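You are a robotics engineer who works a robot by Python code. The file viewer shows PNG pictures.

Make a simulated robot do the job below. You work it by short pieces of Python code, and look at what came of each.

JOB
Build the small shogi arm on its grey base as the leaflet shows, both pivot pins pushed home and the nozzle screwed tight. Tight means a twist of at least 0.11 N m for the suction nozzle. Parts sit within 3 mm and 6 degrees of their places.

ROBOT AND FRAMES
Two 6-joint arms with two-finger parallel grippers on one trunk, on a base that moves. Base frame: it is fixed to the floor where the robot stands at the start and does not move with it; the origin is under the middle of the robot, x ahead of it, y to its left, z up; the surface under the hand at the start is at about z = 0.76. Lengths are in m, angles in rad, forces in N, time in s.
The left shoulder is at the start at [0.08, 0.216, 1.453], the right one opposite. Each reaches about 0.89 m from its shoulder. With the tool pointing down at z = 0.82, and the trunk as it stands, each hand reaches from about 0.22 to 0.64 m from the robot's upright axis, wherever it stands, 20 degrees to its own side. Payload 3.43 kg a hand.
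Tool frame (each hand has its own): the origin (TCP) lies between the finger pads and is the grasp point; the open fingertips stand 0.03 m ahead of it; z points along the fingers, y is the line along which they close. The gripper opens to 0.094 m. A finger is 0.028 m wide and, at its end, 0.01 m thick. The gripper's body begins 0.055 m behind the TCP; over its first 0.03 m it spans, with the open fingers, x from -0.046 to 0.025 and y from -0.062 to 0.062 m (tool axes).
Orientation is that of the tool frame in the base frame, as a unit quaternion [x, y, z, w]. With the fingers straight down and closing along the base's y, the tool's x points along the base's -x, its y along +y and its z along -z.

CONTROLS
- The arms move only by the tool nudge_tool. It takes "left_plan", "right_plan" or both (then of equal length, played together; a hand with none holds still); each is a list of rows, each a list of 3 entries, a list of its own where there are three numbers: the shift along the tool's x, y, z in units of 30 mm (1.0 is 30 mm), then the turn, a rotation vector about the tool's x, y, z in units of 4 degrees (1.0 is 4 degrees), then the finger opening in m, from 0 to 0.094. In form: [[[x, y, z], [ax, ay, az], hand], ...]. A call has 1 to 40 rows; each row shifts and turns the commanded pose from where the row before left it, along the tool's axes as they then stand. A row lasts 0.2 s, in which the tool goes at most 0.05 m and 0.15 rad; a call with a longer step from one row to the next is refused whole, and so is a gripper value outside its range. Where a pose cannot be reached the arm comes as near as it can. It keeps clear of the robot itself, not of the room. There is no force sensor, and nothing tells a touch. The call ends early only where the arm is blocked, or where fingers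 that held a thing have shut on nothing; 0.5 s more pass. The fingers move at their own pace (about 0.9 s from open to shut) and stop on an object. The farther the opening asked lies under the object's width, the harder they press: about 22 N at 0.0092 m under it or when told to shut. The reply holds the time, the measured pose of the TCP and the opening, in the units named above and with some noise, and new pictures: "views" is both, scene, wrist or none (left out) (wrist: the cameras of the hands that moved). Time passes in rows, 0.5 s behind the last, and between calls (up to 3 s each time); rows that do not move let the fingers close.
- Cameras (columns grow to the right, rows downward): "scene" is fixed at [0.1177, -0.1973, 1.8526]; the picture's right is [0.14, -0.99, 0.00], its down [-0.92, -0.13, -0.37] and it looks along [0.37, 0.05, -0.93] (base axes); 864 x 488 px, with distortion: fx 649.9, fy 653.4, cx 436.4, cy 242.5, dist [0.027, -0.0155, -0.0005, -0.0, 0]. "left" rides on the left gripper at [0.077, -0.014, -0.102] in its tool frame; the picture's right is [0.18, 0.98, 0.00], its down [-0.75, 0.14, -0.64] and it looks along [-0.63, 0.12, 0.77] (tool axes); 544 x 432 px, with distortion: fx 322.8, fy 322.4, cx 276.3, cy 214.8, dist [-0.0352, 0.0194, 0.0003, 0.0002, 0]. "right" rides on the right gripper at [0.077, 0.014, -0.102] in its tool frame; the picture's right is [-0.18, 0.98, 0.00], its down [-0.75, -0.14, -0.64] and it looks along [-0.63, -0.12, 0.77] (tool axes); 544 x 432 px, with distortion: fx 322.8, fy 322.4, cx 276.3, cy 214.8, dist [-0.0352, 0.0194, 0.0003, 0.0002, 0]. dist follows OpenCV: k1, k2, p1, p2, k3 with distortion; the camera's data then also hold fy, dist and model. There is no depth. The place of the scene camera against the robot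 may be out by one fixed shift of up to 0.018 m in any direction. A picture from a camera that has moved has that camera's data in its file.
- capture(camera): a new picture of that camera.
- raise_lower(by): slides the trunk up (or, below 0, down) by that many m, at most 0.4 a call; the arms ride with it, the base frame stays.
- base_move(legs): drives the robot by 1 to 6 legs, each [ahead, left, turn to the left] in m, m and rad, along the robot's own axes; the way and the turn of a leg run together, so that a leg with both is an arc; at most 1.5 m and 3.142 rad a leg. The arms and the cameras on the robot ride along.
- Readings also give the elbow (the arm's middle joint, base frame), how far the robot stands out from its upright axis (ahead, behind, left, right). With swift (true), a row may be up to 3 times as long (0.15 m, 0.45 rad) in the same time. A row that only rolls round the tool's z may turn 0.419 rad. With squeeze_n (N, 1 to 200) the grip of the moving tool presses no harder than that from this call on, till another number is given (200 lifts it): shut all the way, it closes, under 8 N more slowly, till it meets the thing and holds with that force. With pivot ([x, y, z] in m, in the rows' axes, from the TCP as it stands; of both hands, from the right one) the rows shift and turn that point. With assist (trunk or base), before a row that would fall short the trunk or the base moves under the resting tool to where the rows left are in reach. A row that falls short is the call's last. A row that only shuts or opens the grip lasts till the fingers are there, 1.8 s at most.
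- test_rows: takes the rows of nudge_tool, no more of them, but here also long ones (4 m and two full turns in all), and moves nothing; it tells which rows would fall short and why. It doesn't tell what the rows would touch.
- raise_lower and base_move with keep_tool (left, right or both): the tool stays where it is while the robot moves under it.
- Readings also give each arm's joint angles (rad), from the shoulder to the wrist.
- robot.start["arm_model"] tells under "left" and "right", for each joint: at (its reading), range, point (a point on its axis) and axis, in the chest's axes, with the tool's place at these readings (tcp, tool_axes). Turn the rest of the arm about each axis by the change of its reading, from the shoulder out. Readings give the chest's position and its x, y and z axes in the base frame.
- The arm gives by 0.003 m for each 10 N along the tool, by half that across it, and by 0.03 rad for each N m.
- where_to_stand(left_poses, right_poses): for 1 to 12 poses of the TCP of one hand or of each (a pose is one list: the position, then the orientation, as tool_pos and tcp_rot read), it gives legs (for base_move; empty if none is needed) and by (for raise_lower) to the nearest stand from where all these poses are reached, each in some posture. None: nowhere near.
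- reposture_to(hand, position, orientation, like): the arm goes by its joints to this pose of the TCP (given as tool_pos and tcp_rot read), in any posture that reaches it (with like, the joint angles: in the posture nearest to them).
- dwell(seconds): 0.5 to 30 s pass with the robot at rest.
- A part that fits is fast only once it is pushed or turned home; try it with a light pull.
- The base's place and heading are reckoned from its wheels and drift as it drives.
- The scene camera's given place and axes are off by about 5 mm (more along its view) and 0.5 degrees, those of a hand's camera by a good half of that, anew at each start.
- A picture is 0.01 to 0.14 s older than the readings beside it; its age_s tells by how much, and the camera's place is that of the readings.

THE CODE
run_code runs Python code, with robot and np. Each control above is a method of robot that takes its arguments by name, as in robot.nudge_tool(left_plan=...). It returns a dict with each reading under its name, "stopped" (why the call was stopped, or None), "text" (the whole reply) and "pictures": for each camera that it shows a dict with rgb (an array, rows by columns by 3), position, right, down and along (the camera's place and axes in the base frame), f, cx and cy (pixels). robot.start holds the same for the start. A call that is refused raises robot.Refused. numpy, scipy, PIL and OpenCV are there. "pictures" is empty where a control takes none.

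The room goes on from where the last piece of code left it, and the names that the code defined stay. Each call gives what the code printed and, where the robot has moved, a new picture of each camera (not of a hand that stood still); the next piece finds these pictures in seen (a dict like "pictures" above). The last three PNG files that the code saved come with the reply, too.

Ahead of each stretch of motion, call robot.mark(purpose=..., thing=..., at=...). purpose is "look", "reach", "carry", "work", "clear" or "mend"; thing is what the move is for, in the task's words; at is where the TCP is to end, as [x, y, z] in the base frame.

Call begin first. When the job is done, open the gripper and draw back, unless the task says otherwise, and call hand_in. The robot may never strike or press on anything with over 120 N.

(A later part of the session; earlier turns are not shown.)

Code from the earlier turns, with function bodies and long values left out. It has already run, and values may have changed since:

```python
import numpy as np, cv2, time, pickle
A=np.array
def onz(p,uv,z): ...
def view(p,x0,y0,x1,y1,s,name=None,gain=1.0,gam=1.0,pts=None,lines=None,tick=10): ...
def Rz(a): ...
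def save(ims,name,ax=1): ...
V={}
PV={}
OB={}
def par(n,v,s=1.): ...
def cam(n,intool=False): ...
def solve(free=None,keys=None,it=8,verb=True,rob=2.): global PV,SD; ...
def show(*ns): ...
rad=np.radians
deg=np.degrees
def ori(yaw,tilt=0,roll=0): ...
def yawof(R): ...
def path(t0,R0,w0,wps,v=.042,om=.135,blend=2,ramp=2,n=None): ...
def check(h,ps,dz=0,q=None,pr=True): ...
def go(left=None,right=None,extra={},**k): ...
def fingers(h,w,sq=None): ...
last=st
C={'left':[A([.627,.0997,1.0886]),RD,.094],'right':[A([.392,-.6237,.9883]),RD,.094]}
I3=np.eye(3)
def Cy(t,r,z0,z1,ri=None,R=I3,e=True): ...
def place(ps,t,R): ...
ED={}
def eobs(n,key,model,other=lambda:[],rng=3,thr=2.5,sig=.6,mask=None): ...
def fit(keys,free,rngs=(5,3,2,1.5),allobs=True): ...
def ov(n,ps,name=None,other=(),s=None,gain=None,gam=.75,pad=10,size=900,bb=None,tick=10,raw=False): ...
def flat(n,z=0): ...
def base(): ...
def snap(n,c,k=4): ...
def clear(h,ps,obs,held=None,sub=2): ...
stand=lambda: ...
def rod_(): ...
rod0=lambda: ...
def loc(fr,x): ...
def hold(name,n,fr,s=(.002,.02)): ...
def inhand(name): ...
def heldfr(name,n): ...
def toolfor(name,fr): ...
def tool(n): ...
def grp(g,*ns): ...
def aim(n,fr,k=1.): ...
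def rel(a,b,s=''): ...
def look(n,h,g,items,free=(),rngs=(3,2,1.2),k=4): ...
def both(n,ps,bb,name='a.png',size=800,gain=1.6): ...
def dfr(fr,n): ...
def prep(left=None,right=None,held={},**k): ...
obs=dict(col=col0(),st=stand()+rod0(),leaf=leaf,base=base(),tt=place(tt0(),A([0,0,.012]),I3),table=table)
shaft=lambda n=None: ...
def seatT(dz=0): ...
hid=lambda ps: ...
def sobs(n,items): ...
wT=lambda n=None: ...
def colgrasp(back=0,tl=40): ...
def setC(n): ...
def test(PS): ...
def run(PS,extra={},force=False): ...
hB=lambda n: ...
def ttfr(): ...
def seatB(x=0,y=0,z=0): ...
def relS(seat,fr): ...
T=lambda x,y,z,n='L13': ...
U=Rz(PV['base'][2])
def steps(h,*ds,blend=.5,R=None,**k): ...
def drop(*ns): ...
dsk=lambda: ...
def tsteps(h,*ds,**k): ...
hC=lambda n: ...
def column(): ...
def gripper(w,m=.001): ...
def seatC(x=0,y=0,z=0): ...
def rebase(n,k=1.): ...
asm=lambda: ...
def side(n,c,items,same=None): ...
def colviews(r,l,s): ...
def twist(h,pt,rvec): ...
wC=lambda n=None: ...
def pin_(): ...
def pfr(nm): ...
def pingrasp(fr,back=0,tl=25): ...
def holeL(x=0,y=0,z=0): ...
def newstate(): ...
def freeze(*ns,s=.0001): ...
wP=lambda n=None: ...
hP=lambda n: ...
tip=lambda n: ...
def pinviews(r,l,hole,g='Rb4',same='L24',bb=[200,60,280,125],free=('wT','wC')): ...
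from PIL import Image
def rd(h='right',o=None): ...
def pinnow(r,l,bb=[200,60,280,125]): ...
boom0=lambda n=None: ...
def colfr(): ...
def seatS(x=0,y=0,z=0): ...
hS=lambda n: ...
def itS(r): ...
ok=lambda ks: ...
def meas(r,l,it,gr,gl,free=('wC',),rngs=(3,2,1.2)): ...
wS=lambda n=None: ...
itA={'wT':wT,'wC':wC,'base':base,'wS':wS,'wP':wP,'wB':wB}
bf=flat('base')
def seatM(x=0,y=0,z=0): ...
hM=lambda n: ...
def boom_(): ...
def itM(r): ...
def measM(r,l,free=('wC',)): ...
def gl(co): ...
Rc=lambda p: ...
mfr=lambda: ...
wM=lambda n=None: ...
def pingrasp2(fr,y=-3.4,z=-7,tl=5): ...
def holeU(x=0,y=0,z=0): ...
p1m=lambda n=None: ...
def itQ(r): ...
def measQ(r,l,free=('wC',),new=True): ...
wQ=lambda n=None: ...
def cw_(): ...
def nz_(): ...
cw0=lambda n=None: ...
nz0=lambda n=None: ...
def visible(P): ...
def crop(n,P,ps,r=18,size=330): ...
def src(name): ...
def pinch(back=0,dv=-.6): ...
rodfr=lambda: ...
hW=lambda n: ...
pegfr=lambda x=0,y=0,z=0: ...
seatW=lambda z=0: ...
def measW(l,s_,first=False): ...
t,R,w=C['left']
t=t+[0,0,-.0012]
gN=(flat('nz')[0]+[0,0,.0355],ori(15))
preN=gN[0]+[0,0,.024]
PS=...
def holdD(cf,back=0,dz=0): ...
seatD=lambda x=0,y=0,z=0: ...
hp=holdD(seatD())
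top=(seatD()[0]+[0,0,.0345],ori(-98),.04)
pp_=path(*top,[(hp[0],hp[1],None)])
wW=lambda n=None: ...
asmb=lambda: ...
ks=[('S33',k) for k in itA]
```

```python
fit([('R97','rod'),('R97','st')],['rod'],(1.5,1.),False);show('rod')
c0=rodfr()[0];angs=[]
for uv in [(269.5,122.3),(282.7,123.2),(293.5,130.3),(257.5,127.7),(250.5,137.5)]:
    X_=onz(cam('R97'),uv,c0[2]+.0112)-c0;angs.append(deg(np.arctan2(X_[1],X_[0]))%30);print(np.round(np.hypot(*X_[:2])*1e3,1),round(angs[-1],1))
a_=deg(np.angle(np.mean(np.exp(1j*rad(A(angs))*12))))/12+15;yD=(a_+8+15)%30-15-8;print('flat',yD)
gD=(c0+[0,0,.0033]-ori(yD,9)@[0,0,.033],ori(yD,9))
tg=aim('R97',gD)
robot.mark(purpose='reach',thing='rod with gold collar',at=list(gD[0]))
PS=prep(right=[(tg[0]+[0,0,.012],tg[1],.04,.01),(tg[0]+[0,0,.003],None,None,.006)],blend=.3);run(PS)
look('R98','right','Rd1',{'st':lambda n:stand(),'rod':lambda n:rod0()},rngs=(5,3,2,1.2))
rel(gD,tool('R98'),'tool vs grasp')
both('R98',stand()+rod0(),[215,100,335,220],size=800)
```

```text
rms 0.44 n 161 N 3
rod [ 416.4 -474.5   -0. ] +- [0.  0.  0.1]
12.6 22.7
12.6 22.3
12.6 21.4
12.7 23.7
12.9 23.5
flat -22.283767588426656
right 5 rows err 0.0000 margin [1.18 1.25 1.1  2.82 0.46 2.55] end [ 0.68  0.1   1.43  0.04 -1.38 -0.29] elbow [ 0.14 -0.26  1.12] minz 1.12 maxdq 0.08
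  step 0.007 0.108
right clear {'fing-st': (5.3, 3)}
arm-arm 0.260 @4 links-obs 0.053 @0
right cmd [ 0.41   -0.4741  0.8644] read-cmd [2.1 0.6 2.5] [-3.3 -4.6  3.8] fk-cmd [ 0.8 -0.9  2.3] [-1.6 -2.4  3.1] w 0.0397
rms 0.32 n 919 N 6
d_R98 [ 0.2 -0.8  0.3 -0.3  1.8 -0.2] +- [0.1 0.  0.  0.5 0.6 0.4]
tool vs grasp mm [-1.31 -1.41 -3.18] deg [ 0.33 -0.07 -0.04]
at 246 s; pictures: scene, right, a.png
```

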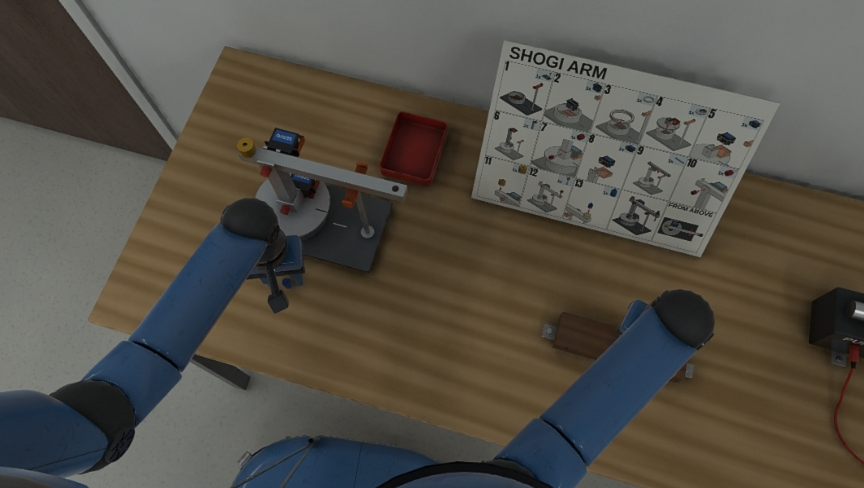

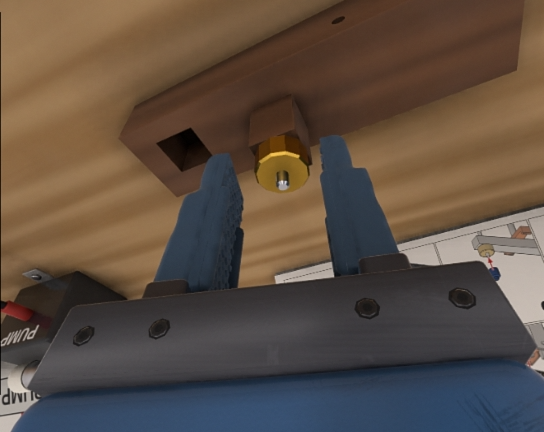

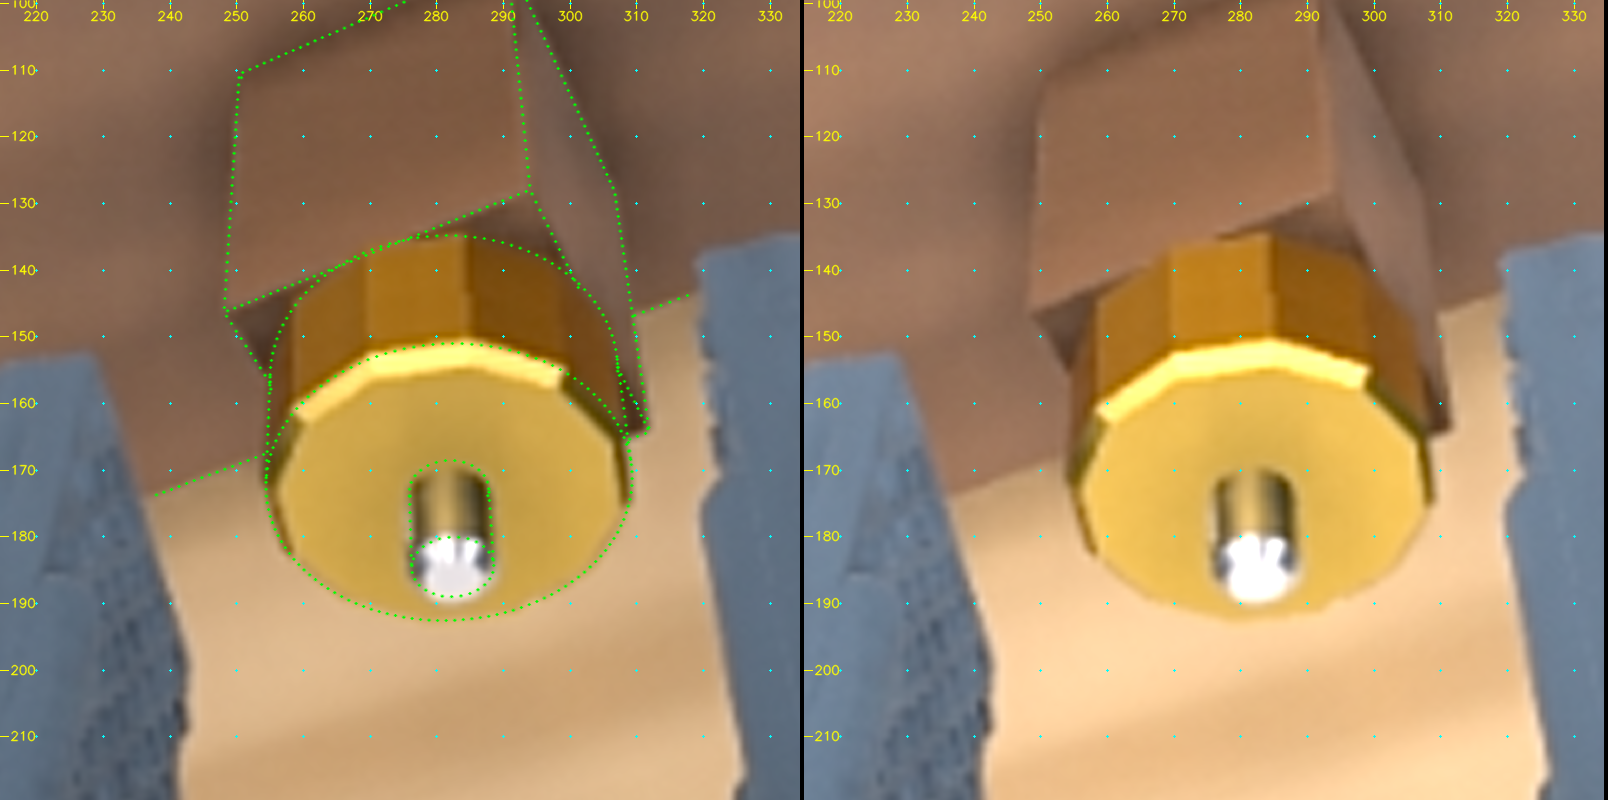

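```python
tg=aim('R98',gD);go(right=[(tg[0],aim('R98',gD,1)[1],None,.002)],blend=.2)
fingers('right',0.)
look('R99','right','Rd1',{'st':lambda n:stand()},rngs=(4,2,1.2))
rel(gD,tool('R99'),'tool vs grasp')
hold('hD','R99',(rodfr()[0],Rz(rad(yD-90))),[.001,.001,.0003,.006,.006,1e-5]);hD=lambda n:place(rod_(),*heldfr('hD',n))
eobs('R99','hD',lambda:hD('R99'),stand);fit([('R99','hD')],['hD'],(3,2,1.2),False);show('hD')
both('R99',stand()+hD('R99'),[215,100,335,220],size=700)
if .021<last['right_width']<.026:
    robot.mark(purpose='carry',thing='rod with gold collar',at=list(toolfor('hD',seatD())[0]))
    t=C['right'][0];go(right=[(t+[0,0,.02],None,None,.009),(t+[0,0,.078],None,None,.016)],blend=.5)
    look('R100','right','Rd1',{'st':lambda n:stand()},rngs=(5,3,2,1.2))
    both('R100',stand()+hD('R100'),[205,50,345,220],name='b.png',size=900)
```

```text
right cmd [ 0.4098 -0.4725  0.8611] read-cmd [ 2.4 -1.   3.2] [-0.1  0.8  4.2] fk-cmd [ 2.1 -1.1  3.8] [-1.2 -1.5  4.7] w 0.0397
right cmd [ 0.4098 -0.4725  0.8611] read-cmd [ 2.5 -1.   2.7] [-0.1  0.8  4.2] fk-cmd [ 1.8 -0.7  3. ] [0.2 0.1 4.7] w 0.0239
rms 0.28 n 749 N 6
d_R99 [ 0.4 -0.3  0.3  0.4  1.4  0. ] +- [0.1 0.1 0.  0.6 0.7 0.4]
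tool vs grasp mm [-0.36  0.36 -0.3 ] deg [-0.11  0.25 -0.02]
rms 0.43 n 132 N 6
hD [-0.4  0.3 -0.1 -2.7 -1.3 -0. ] +- [0.1 0.2 0.2 4.  4.7 0. ]
right cmd [ 0.4098 -0.4725  0.9391] read-cmd [ 2.1 -0.9  4. ] [-0.1  0.8  4.2] fk-cmd [ 1.1 -1.6  4.9] [-1.5  0.4  4. ] w 0.0239
rms 0.32 n 546 N 6
d_R100 [ 0.7 -0.7  0.   0.1  1.9  0.3] +- [0.2 0.1 0.1 0.9 1.  0.6]
at 250 s; pictures: scene, right, a.png, b.png
```

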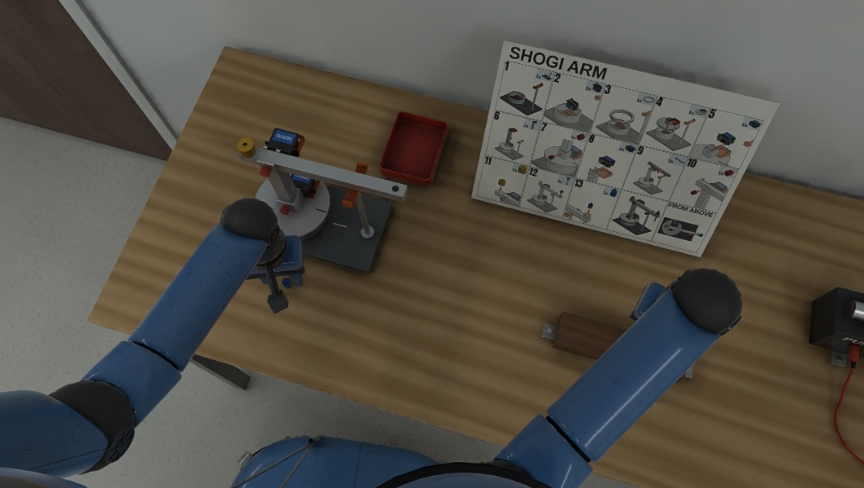

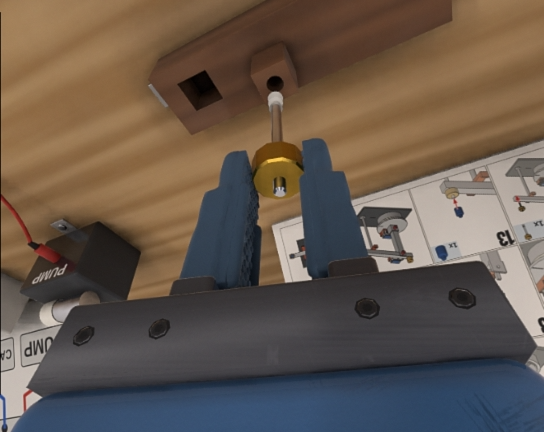

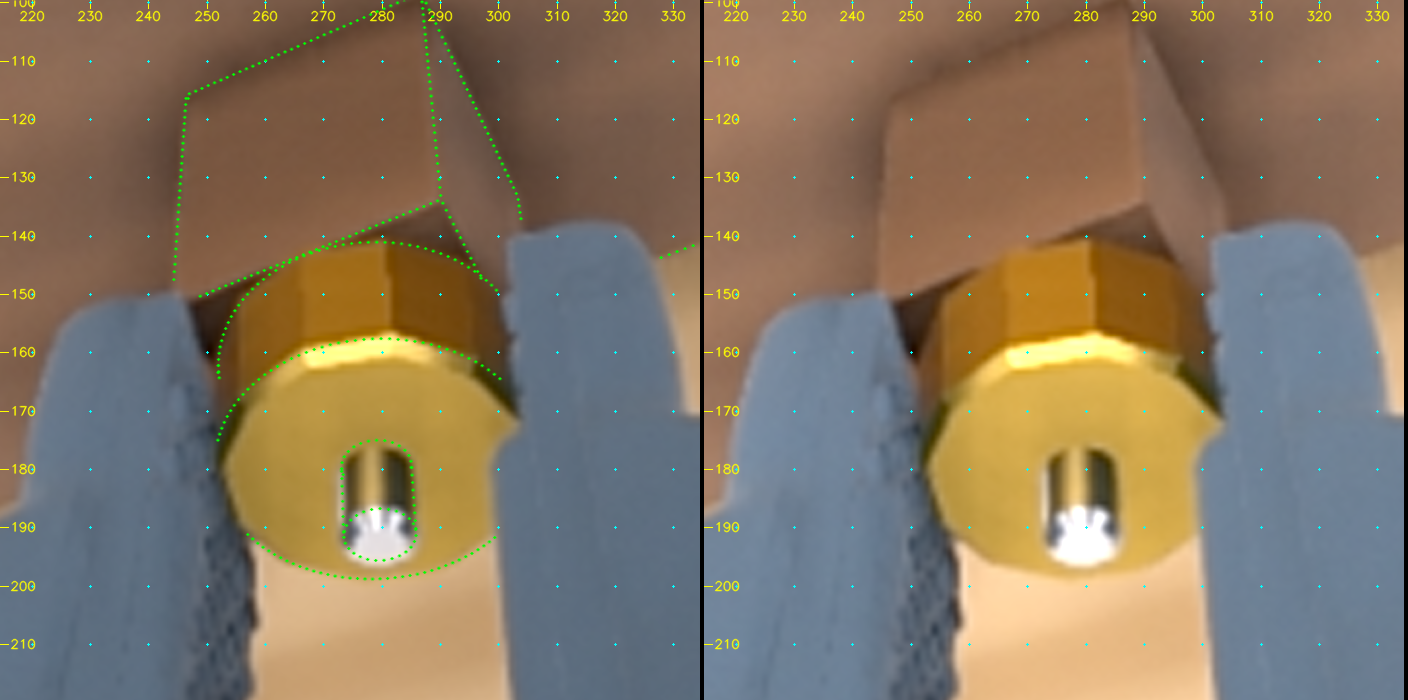

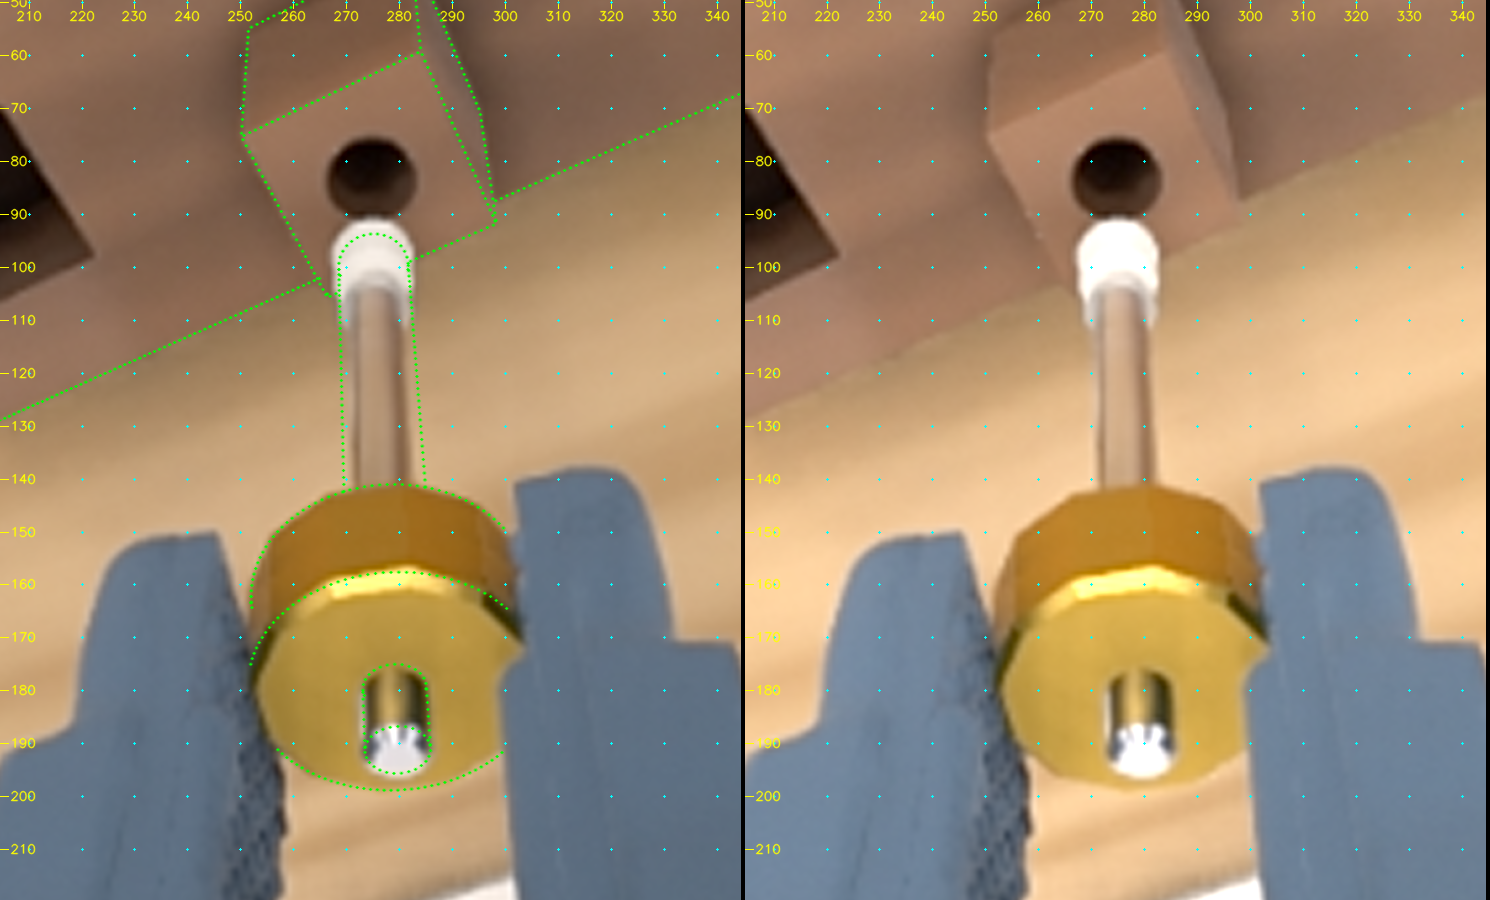

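```python
hc=onz(cam('R100'),[274.7,83.4],PV['zt'][0]+PV['stb'][3]);print((hc-rodfr()[0])*1e3,(loc(heldfr('hD','R99'),[0,0,-.062])-hc)*1e3)
par('cup',[.0045,.0625],[.0003,.004]);PV['rodm'][4]=.003
def rod_():
    rc,hc_,rs,hs,rr,_=PV['rodm'];r_,L_=PV['cup']
    return [Cy([0,0,0],rc,0,hc_),Cy([0,0,0],rs,hc_,hs),Cy([0,0,0],rr,-L_+.014,0),Cy([0,0,0],r_-.0006,-L_+.004,-L_+.012,e=False),Cy([0,0,0],r_,-L_,-L_+.002)]
for k in [k for k in OB if isinstance(k,tuple) and k[1] in('rod','hD')]: OB.pop(k);ED.pop(k,None)
OB[('R99','cupc')]=lambda:(loc(heldfr('hD','R99'),[0,0,-PV['cup'][1]])-hc)[:2]/.0002
for rg_ in (2,1.2,1):
    eobs('R100','hD',lambda:hD('R100'),rng=rg_);solve(['hD','cup'],[('R100','hD'),('R99','cupc')])
show('hD','cup');rel((np.zeros(3),I3),inhand('hD'))
both('R100',stand()+hD('R100'),[245,65,315,150],size=800)
OB.pop(('R99','cupc'));drop('R97','R98','R99','R100','S33');freeze('hD','cup')
obs['st']=stand();obs['boom']=wM()[:2]
sD=lambda x=0,y=0,z=0:seatD(x,y,z)
pre=toolfor('hD',sD(0,-4.5,62.5+9-3));t=C['right'][0];print(pre[0],yawof(pre[1]))
PS=prep(right=[(A([.47,-.36,1.01]),ori(-17,9),None,.04),(A([.535,-.13,1.085]),pre[1],None,.045),(pre[0]+[0,-.005,.008],None,None,.025),(pre[0],None,None,.006)],held={'right':place(rod_(),*inhand('hD'))})
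print(test(PS))
```

```text
[-0.1054  0.0162 -1.0579] [  0.3446   0.1966 -61.0156]
rms 0.45 n 195 N 8
rms 0.44 n 196 N 8
rms 0.44 n 196 N 8
hD [-0.3  0.3 -0.1 -3.  -2.4 -0. ] +- [0.  0.1 0.2 2.6 1.3 0. ]
cup [ 4.7 64. ] +- [0.1 0.4]
 mm [ 0.47 -0.12 36.65] deg [ 122.77 -122.72   -9.83]
[ 0.543  -0.0702  1.0847] -7.895625271662235
lean [0, 0, 0, 0, 0, 0, 1, 2, 3, 3, 4, 4, 4, 3, 3, 0]
right 16 rows err 0.0000 margin [1.21 1.23 0.63 2.79 0.02 2.56] end [-0.33  0.38  1.75 -0.07 -1.99  0.44] elbow [ 0.24 -0.16  1.15] minz 1.11 maxdq 0.10
  step 0.042 0.052
right clear {'held-st': (17.0, 0), 'held-boom': (4.5, 15)}
arm-arm 0.084 @14 links-obs 0.052 @0
every row is in reach
at 250 s; pictures: scene, a.png
```

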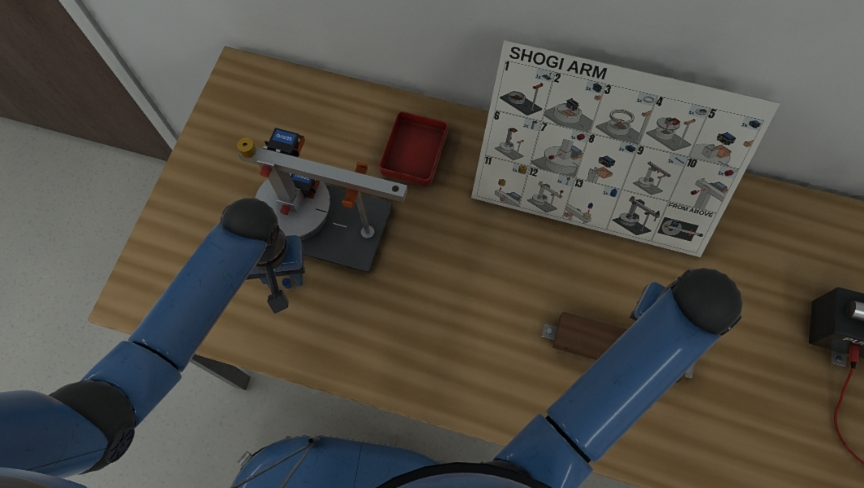

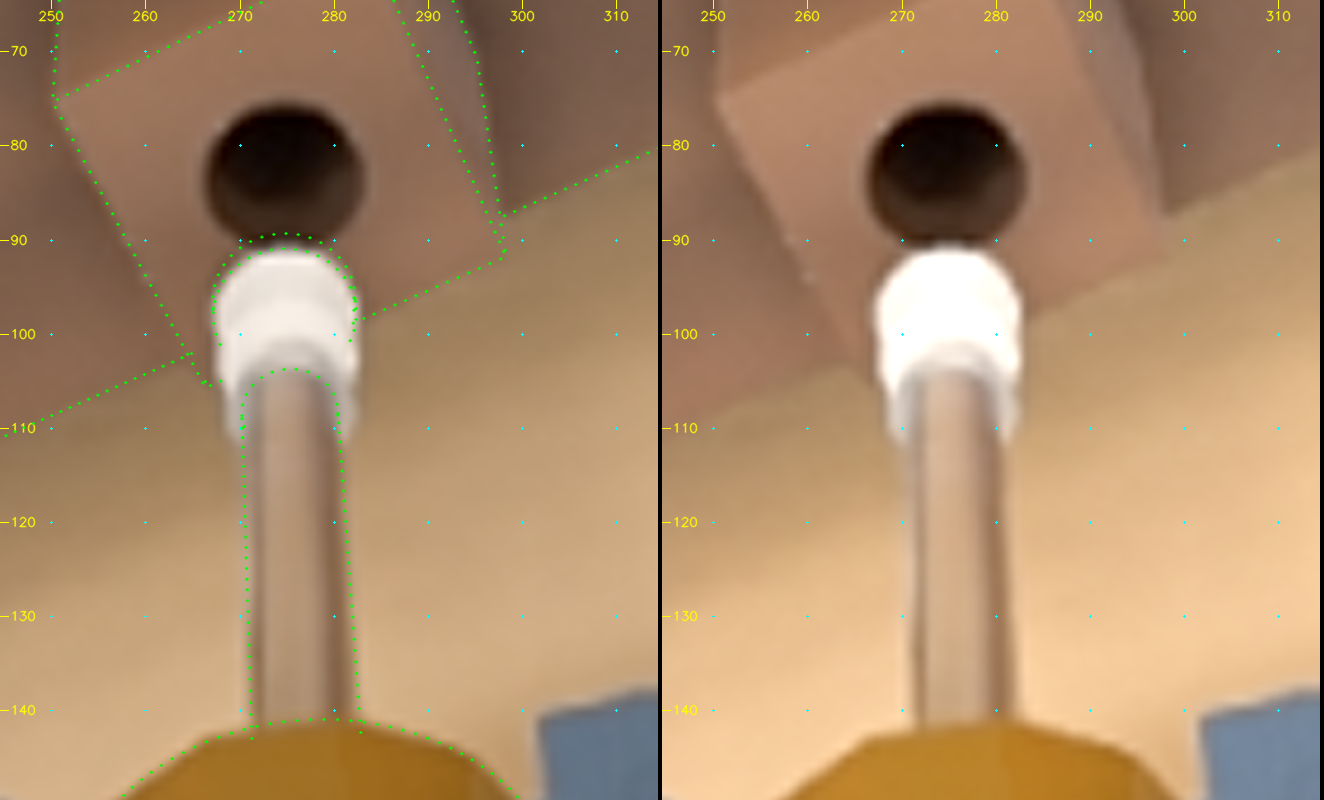

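```python
PV['cup'][:]=[.0046,.062]
for nm in ['rod_','hD','seatD','holdD','nz_','toolfor','prep','run','steps','look','aim','fingers','go','path','fit','meas','heldfr','inhand','twist','armarm','check','both','ov']:
    try:
        print('-----',nm); s=src(nm); 
        if s is not None: print(s if isinstance(s,str) else s[-1])
    except Exception as e: print(nm,e)
```

```text
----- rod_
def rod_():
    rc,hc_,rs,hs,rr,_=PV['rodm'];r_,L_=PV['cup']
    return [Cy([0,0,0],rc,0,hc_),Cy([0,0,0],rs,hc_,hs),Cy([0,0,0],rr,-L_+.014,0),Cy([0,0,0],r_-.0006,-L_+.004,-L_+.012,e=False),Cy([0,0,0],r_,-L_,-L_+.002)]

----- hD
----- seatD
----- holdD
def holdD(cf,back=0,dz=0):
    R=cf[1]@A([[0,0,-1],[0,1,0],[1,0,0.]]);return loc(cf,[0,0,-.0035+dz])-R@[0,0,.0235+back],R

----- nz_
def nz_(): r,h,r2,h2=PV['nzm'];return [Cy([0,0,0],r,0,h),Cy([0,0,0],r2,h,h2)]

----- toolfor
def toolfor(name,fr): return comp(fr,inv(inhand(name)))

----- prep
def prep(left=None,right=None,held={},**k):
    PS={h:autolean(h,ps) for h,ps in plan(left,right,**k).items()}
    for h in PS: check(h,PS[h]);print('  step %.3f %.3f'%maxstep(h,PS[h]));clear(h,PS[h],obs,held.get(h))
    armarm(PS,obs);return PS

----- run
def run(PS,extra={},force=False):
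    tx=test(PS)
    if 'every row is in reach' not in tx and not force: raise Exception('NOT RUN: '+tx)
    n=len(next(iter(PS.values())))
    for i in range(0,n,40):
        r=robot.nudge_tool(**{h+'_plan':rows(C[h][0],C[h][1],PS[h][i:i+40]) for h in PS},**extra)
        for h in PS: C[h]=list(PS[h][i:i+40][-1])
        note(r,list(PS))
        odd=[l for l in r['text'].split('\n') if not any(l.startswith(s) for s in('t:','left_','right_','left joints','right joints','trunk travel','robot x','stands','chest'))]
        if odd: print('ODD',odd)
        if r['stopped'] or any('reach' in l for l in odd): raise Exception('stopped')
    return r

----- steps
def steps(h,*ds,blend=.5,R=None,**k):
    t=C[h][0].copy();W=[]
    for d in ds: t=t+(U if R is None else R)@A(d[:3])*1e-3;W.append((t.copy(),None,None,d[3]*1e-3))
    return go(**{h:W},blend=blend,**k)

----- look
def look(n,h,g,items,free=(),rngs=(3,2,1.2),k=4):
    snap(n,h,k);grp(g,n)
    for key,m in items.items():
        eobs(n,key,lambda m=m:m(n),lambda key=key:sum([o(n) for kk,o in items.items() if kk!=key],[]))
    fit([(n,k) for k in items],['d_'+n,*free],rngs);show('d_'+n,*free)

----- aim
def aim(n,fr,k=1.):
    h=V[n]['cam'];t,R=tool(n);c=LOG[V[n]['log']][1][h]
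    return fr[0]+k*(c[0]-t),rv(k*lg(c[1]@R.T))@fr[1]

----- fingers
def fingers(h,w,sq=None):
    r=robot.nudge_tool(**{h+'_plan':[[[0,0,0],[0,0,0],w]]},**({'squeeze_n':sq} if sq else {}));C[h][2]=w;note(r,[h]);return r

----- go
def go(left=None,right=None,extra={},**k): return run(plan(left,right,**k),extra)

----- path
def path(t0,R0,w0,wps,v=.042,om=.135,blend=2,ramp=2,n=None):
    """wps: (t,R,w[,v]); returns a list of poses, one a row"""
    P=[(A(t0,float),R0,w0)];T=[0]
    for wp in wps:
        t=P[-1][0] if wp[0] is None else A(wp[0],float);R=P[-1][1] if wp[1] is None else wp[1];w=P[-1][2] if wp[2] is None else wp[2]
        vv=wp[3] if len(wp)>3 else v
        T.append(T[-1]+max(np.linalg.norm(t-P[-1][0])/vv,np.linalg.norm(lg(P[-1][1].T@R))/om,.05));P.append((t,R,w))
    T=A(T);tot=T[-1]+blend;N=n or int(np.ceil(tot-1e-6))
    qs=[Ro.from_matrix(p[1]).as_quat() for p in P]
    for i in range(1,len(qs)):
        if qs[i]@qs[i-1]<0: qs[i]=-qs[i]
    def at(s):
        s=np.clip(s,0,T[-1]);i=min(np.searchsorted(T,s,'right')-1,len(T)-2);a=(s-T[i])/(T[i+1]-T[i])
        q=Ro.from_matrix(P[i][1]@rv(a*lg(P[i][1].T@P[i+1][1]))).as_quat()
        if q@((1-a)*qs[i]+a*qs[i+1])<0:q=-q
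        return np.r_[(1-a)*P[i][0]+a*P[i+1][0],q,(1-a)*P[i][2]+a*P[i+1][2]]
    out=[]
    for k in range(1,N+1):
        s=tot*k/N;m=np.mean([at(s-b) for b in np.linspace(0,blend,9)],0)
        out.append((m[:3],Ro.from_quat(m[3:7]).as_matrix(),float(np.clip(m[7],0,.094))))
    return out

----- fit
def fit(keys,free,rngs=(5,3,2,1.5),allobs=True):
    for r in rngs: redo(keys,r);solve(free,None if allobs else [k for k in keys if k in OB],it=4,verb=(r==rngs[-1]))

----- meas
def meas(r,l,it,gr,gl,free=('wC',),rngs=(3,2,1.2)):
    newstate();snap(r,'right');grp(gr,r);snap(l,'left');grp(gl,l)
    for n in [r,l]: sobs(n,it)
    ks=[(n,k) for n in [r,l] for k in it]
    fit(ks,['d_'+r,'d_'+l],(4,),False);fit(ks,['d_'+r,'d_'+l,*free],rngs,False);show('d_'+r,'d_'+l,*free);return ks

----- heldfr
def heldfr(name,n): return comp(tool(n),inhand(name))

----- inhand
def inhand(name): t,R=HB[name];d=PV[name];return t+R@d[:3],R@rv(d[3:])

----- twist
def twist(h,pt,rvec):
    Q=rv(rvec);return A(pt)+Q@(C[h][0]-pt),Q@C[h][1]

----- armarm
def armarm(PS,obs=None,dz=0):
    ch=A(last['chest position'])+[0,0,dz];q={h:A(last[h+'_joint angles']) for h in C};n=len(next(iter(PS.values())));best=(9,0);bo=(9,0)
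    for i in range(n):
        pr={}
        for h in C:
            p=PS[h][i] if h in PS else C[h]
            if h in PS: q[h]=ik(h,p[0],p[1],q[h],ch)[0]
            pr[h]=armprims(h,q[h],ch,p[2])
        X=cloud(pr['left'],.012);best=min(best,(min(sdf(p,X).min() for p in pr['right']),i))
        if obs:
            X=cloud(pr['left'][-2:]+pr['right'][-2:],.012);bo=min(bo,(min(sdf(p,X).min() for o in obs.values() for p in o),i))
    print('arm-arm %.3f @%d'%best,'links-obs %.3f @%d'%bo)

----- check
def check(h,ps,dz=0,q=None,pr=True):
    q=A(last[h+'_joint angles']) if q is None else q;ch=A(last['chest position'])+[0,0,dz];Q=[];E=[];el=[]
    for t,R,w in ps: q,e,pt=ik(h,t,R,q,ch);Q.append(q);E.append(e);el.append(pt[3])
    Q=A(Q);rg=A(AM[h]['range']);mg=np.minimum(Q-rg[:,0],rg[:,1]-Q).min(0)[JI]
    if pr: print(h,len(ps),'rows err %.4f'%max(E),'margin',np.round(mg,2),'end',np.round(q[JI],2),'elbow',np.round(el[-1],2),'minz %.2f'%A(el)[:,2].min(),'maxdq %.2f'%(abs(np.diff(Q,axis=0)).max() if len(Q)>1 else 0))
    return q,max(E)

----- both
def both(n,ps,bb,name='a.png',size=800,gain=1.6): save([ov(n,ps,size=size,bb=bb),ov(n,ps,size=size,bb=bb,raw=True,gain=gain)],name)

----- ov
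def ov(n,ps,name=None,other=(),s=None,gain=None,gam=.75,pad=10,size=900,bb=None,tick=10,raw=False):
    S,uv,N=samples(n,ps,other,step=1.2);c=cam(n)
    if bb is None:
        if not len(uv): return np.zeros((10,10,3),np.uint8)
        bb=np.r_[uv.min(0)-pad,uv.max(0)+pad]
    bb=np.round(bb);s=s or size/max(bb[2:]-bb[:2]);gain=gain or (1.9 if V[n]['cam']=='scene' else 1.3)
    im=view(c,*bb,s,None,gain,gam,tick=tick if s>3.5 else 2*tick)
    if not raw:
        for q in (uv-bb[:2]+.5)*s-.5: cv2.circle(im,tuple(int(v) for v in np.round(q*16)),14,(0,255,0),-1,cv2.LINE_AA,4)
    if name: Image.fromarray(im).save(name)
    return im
at 250 s; pictures: none, as the robot has not moved
```

```python
print(C); print({k:v for k,v in last.items() if k not in('pictures','text')})
print(PV['rodm'],PV['nzm'],seatD(),inhand('hD'))
print(list(PS), len(PS['right']))
for p in PS['right']: print(np.round(p[0],4), round(yawof(p[1]),2) if True else '', p[2])
ims=[robot.capture(camera=c) for c in ['scene','right','left']]
for c,i in zip(['scene','right','left'],ims):
    Image.fromarray(i['pictures'][c]['rgb']).save(c+'.png')
```

```text
{'left': [array([0.4484, 0.1162, 0.8185]), array([[-0.9659, -0.2588,  0.    ],
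       [-0.2588,  0.9659,  0.    ],
       [ 0.    ,  0.    , -1.    ]]), 0.036], 'right': [array([ 0.4098, -0.4725,  0.9391]), array([[-0.9125,  0.3836,  0.1419],
       [ 0.3794,  0.9235, -0.0568],
       [-0.1529,  0.002 , -0.9882]]), 0.0]}
{'stopped': None, 't': 249.8, 'left_tool_pos': [0.4496, 0.1137, 0.816], 'left_tcp_rot': [-0.13, 0.992, 0.002, -0.002], 'left_width': 0.0352, 'left_joint angles': [-0.271, 0.115, 0.0, 1.267, -0.003, -1.388, 0.531], 'left_elbow': [0.1543, 0.1943, 1.1155], 'right_tool_pos': [0.4119, -0.4734, 0.9431], 'right_tcp_rot': [0.193, 0.978, -0.014, 0.075], 'right_width': 0.0239, 'right_joint angles': [0.684, 0.096, 0.0, 1.688, 0.045, -1.637, -0.288], 'right_elbow': [0.1368, -0.2596, 1.1151], "right joints allow a turn about the tool's z of": [3.142, -2.618], 'trunk travel left (down, up)': [-0.804, 0.036], 'robot x, y, heading': [-0.0045, -0.0025, -0.001], 'stands out': [0.497, 0.332, 0.304, 0.524], 'chest position': [0.0001, -0.0005, 1.4724], 'chest axes': [[1.0, 0.0, -0.0002], [0.0, 1.0, 0.0001], [0.0002, -0.0001, 1.0]]}
[0.0127 0.012  0.0028 0.0197 0.003  0.06  ] [0.0072 0.0161 0.0032 0.0217] (array([ 0.5526, -0.0715,  0.9799]), array([[-0.1381,  0.9904,  0.    ],
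       [-0.9904, -0.1381, -0.    ],
       [-0.    ,  0.    ,  1.    ]])) (array([ 0.0005, -0.0001,  0.0367]), array([[ 0.0001, -0.9879, -0.155 ],
       [-1.    , -0.0007,  0.0042],
       [-0.0043,  0.155 , -0.9879]]))
['right'] 16
[ 0.4139 -0.4648  0.9439] -22.18 0.0
[ 0.4245 -0.445   0.9564] -21.2 0.0
[ 0.4397 -0.4165  0.9744] -19.79 0.0
[ 0.4552 -0.3874  0.9926] -18.36 0.0
[ 0.4693 -0.3554  1.0091] -16.9 0.0
[ 0.4815 -0.3193  1.0233] -15.39 0.0
[ 0.4925 -0.2805  1.0359] -13.85 0.0
[ 0.5034 -0.2417  1.0486] -12.31 0.0
[ 0.5144 -0.2029  1.0612] -10.76 0.0
[ 0.5252 -0.1645  1.0737] -9.24 0.0
[ 0.5336 -0.1311  1.0831] -8.21 0.0
[ 0.5388 -0.1042  1.0886] -7.83 0.0
[ 0.5415 -0.0848  1.0904] -7.83 0.0
[ 0.5429 -0.0739  1.0889] -7.84 0.0
[ 0.543 -0.071  1.086] -7.85 0.0
[ 0.543  -0.0702  1.0847] -7.9 0.0
at 250 s; pictures: scene.png, right.png, left.png
```

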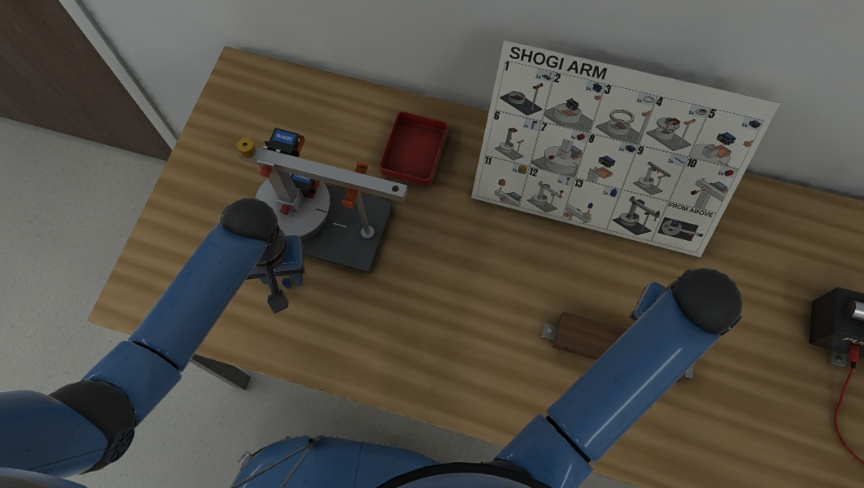

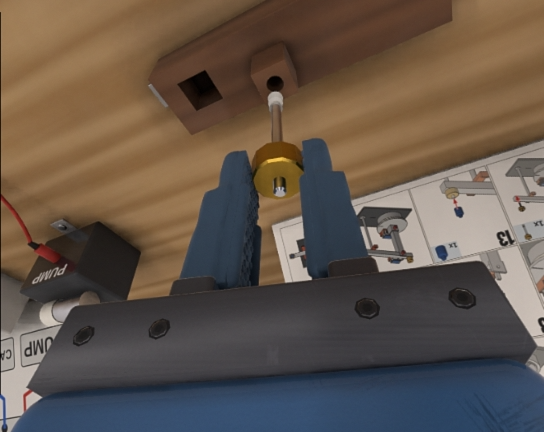

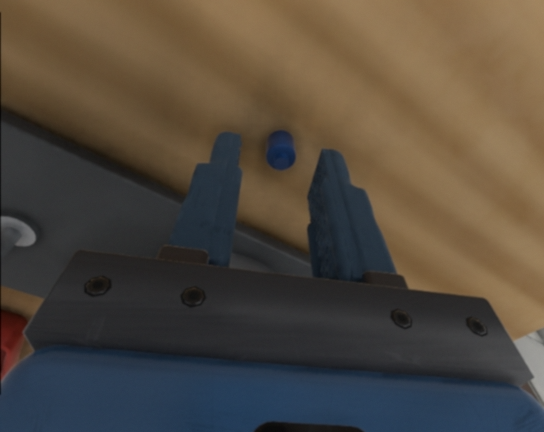

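```python
robot.mark(purpose='carry',thing='suction rod',at=[float(x) for x in toolfor('hD',seatD(0,0,0))[0]])
r=run(PS)
print(last['right_tool_pos'],C['right'][0],last['right_joint angles'],last['right_width'])
snap('R101','right',4)
Image.fromarray(view(cam('R101'),200,40,360,220,5,None,1.3)).save('a.png')
```

```text
right cmd [ 0.543  -0.0702  1.0847] read-cmd [ 0.2 -0.7  2.6] [-4.1 -2.3  5.4] fk-cmd [-0.6 -0.9  2. ] [-4.  -1.8  5. ] w 0.0239
[0.5432, -0.0709, 1.0873] [ 0.543  -0.0702  1.0847] [-0.333, 0.377, 0.0, 1.763, -0.077, -1.997, 0.429] 0.0239
at 253 s; pictures: scene, right, a.png
```

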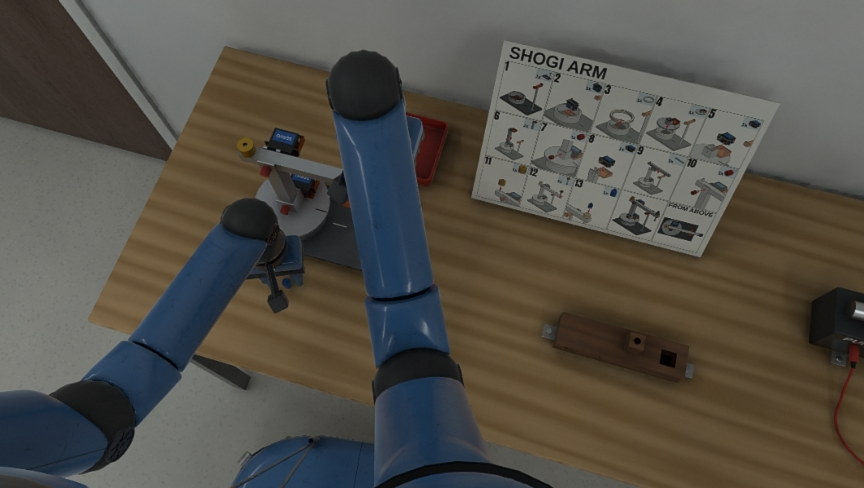

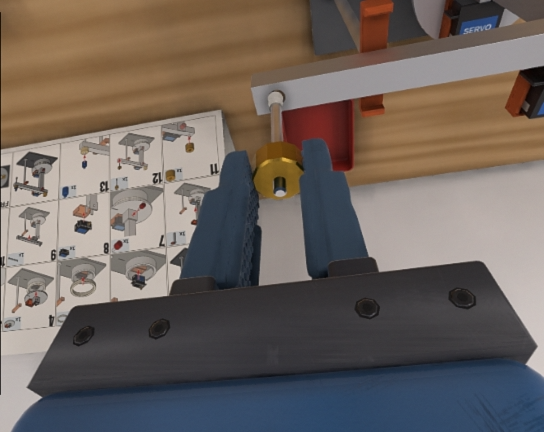

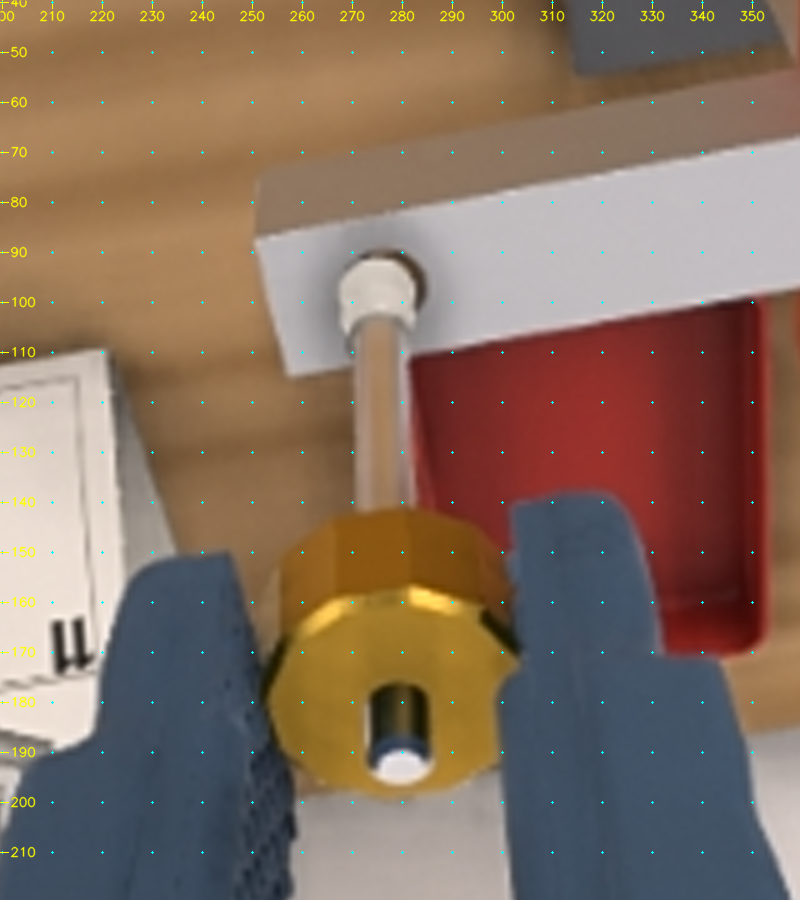

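```python
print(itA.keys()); 
for nm in ['sobs','grp','snap','cam','tool','newstate','eobs','show','solve']:
    try:
        s=src(nm); print(s if isinstance(s,str) or s is None else s[-1])
    except Exception as e: print(nm,e)
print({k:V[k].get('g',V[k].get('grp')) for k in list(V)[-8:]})
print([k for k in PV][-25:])
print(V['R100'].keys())
```

```text
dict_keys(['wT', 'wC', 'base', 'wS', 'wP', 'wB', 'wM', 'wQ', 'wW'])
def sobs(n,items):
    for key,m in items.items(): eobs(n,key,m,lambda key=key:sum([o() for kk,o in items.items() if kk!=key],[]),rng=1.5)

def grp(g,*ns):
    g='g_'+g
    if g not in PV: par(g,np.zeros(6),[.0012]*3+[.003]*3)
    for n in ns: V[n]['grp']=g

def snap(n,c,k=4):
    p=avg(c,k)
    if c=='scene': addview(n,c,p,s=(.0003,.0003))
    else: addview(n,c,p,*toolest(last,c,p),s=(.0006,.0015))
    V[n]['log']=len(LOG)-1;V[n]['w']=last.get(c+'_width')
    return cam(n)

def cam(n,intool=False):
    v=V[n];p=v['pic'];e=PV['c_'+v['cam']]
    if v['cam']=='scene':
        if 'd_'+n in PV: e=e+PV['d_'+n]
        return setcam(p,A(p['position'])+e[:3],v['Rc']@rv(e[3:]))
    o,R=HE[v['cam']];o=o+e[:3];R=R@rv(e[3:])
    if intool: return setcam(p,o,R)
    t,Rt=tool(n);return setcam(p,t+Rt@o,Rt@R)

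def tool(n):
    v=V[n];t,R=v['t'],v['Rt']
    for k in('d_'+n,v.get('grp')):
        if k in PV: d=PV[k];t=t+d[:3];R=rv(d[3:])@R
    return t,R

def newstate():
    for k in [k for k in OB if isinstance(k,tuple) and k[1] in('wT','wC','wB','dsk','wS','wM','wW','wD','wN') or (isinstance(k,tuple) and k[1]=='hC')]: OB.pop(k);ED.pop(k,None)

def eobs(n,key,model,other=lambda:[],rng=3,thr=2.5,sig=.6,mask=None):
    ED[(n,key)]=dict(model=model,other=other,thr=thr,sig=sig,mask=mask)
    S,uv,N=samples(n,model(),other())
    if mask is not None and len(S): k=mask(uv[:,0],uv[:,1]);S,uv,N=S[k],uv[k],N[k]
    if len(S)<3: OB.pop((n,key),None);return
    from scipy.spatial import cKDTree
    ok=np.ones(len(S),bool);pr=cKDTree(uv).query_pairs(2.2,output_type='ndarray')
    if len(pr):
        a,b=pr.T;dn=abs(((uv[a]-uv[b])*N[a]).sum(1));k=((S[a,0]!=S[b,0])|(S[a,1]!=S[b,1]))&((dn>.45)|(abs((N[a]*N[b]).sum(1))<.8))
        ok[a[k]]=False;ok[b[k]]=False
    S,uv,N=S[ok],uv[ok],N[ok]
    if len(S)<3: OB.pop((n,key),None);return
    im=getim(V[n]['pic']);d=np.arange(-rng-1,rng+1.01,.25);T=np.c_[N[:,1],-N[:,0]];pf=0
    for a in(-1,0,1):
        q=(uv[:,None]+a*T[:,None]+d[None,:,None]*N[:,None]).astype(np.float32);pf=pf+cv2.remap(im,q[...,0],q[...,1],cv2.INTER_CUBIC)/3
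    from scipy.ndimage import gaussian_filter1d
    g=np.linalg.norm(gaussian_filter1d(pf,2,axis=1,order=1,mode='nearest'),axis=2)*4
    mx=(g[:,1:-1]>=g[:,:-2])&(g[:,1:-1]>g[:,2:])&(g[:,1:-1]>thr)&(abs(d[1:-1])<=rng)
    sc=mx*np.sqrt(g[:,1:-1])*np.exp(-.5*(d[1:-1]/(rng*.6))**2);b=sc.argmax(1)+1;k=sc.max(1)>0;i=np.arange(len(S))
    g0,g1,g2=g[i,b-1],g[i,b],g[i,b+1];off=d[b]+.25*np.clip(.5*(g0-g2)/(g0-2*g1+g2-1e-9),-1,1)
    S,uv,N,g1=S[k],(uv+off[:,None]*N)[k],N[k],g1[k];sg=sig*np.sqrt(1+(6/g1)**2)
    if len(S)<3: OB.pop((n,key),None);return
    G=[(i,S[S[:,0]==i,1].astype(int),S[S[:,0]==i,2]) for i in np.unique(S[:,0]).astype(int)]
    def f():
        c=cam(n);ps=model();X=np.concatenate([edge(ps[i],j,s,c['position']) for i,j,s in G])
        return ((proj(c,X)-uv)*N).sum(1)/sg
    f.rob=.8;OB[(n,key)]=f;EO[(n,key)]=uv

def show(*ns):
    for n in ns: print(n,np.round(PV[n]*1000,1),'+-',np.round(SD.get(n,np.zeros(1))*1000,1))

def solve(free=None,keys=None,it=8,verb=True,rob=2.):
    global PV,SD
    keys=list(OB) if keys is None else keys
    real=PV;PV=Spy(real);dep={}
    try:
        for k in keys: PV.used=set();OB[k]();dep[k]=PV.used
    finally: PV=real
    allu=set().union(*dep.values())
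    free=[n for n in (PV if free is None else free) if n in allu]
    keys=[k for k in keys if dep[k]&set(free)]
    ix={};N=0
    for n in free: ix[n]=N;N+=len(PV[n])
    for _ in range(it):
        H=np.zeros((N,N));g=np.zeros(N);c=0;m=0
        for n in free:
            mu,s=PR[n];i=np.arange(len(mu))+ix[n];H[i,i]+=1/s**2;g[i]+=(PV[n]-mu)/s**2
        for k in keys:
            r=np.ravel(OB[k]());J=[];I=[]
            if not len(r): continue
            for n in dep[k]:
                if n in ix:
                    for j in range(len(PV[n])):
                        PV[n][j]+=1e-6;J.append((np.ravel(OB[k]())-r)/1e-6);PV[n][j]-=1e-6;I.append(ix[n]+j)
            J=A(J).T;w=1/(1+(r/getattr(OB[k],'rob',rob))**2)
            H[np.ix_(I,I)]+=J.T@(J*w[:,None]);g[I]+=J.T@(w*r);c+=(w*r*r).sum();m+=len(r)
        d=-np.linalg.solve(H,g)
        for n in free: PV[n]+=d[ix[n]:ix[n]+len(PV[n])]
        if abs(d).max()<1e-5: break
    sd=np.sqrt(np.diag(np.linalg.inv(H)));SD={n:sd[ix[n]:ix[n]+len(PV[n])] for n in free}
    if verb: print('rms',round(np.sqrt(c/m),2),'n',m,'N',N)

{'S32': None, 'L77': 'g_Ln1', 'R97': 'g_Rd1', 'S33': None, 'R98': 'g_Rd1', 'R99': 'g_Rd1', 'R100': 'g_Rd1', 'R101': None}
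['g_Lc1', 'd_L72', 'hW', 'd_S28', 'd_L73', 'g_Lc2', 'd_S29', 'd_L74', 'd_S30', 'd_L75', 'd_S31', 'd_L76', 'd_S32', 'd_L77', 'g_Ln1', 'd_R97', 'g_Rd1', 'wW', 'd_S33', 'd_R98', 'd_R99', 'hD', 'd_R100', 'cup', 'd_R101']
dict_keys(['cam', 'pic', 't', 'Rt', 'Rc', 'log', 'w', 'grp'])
at 253 s; pictures: none, as the robot has not moved
```

```python
grp('Rd2','R101')
n='R101'
its={k:itA[k] for k in ['base','wB','wM','wS','wT']}
print(itA['wB']())
ps=sum([m() for m in itA.values()],[])+hD(n)
save([ov(n,ps,size=1400,bb=(230,0,544,210))],'a.png')
```

```text
[{'k': 'b', 'lo': array([-0.02, -0.01,  0.  ]), 'hi': array([0.02  , 0.01  , 0.0338]), 'hole': None, 'R': array([[ 0.1392, -0.01  , -0.9902],
       [ 0.9902, -0.005 ,  0.1392],
       [-0.0063, -0.9999,  0.0092]]), 't': array([0.6288, 0.11  , 0.8345]), 'e': True}, {'k': 'b', 'lo': array([ 0.02  , -0.0088,  0.0254]), 'hi': array([0.0269, 0.0088, 0.0269]), 'hole': None, 'R': array([[ 0.1392, -0.01  , -0.9902],
       [ 0.9902, -0.005 ,  0.1392],
       [-0.0063, -0.9999,  0.0092]]), 't': array([0.6288, 0.11  , 0.8345]), 'e': True}, {'k': 'b', 'lo': array([-0.0269, -0.0088,  0.0254]), 'hi': array([-0.02  ,  0.0088,  0.0269]), 'hole': None, 'R': array([[ 0.1392, -0.01  , -0.9902],
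       [ 0.9902, -0.005 ,  0.1392],
       [-0.0063, -0.9999,  0.0092]]), 't': array([0.6288, 0.11  , 0.8345]), 'e': True}, {'k': 'c', 'r': np.float64(0.00596127704289454), 'z0': 0, 'z1': np.float64(0.0033169064579438986), 'ri': None, 'R': array([[ 0.1392, -0.01  , -0.9902],
       [ 0.9902, -0.005 ,  0.1392],
       [-0.0063, -0.9999,  0.0092]]), 't': array([0.5967, 0.1246, 0.8348]), 'e': True}, {'k': 'c', 'r': np.float64(0.00301333016655406), 'z0': np.float64(0.0033169064579438986), 'z1': np.float64(0.0107), 'ri': None, 'R': array([[ 0.1392, -0.01  , -0.9902],
       [ 0.9902, -0.005 ,  0.1392],
       [-0.0063, -0.9999,  0.0092]]), 't': array([0.5967, 0.1246, 0.8348]), 'e': True}, {'k': 'b', 'lo': array([-0.0161, -0.01  ,  0.0025]), 'hi': array([ 0.0161, -0.01  ,  0.0208]), 'hole': None, 'R': array([[ 0.1392, -0.01  , -0.9902],
       [ 0.9902, -0.005 ,  0.1392],
       [-0.0063, -0.9999,  0.0092]]), 't': array([0.6288, 0.11  , 0.8345]), 'e': True}]
at 253 s; pictures: a.png
```

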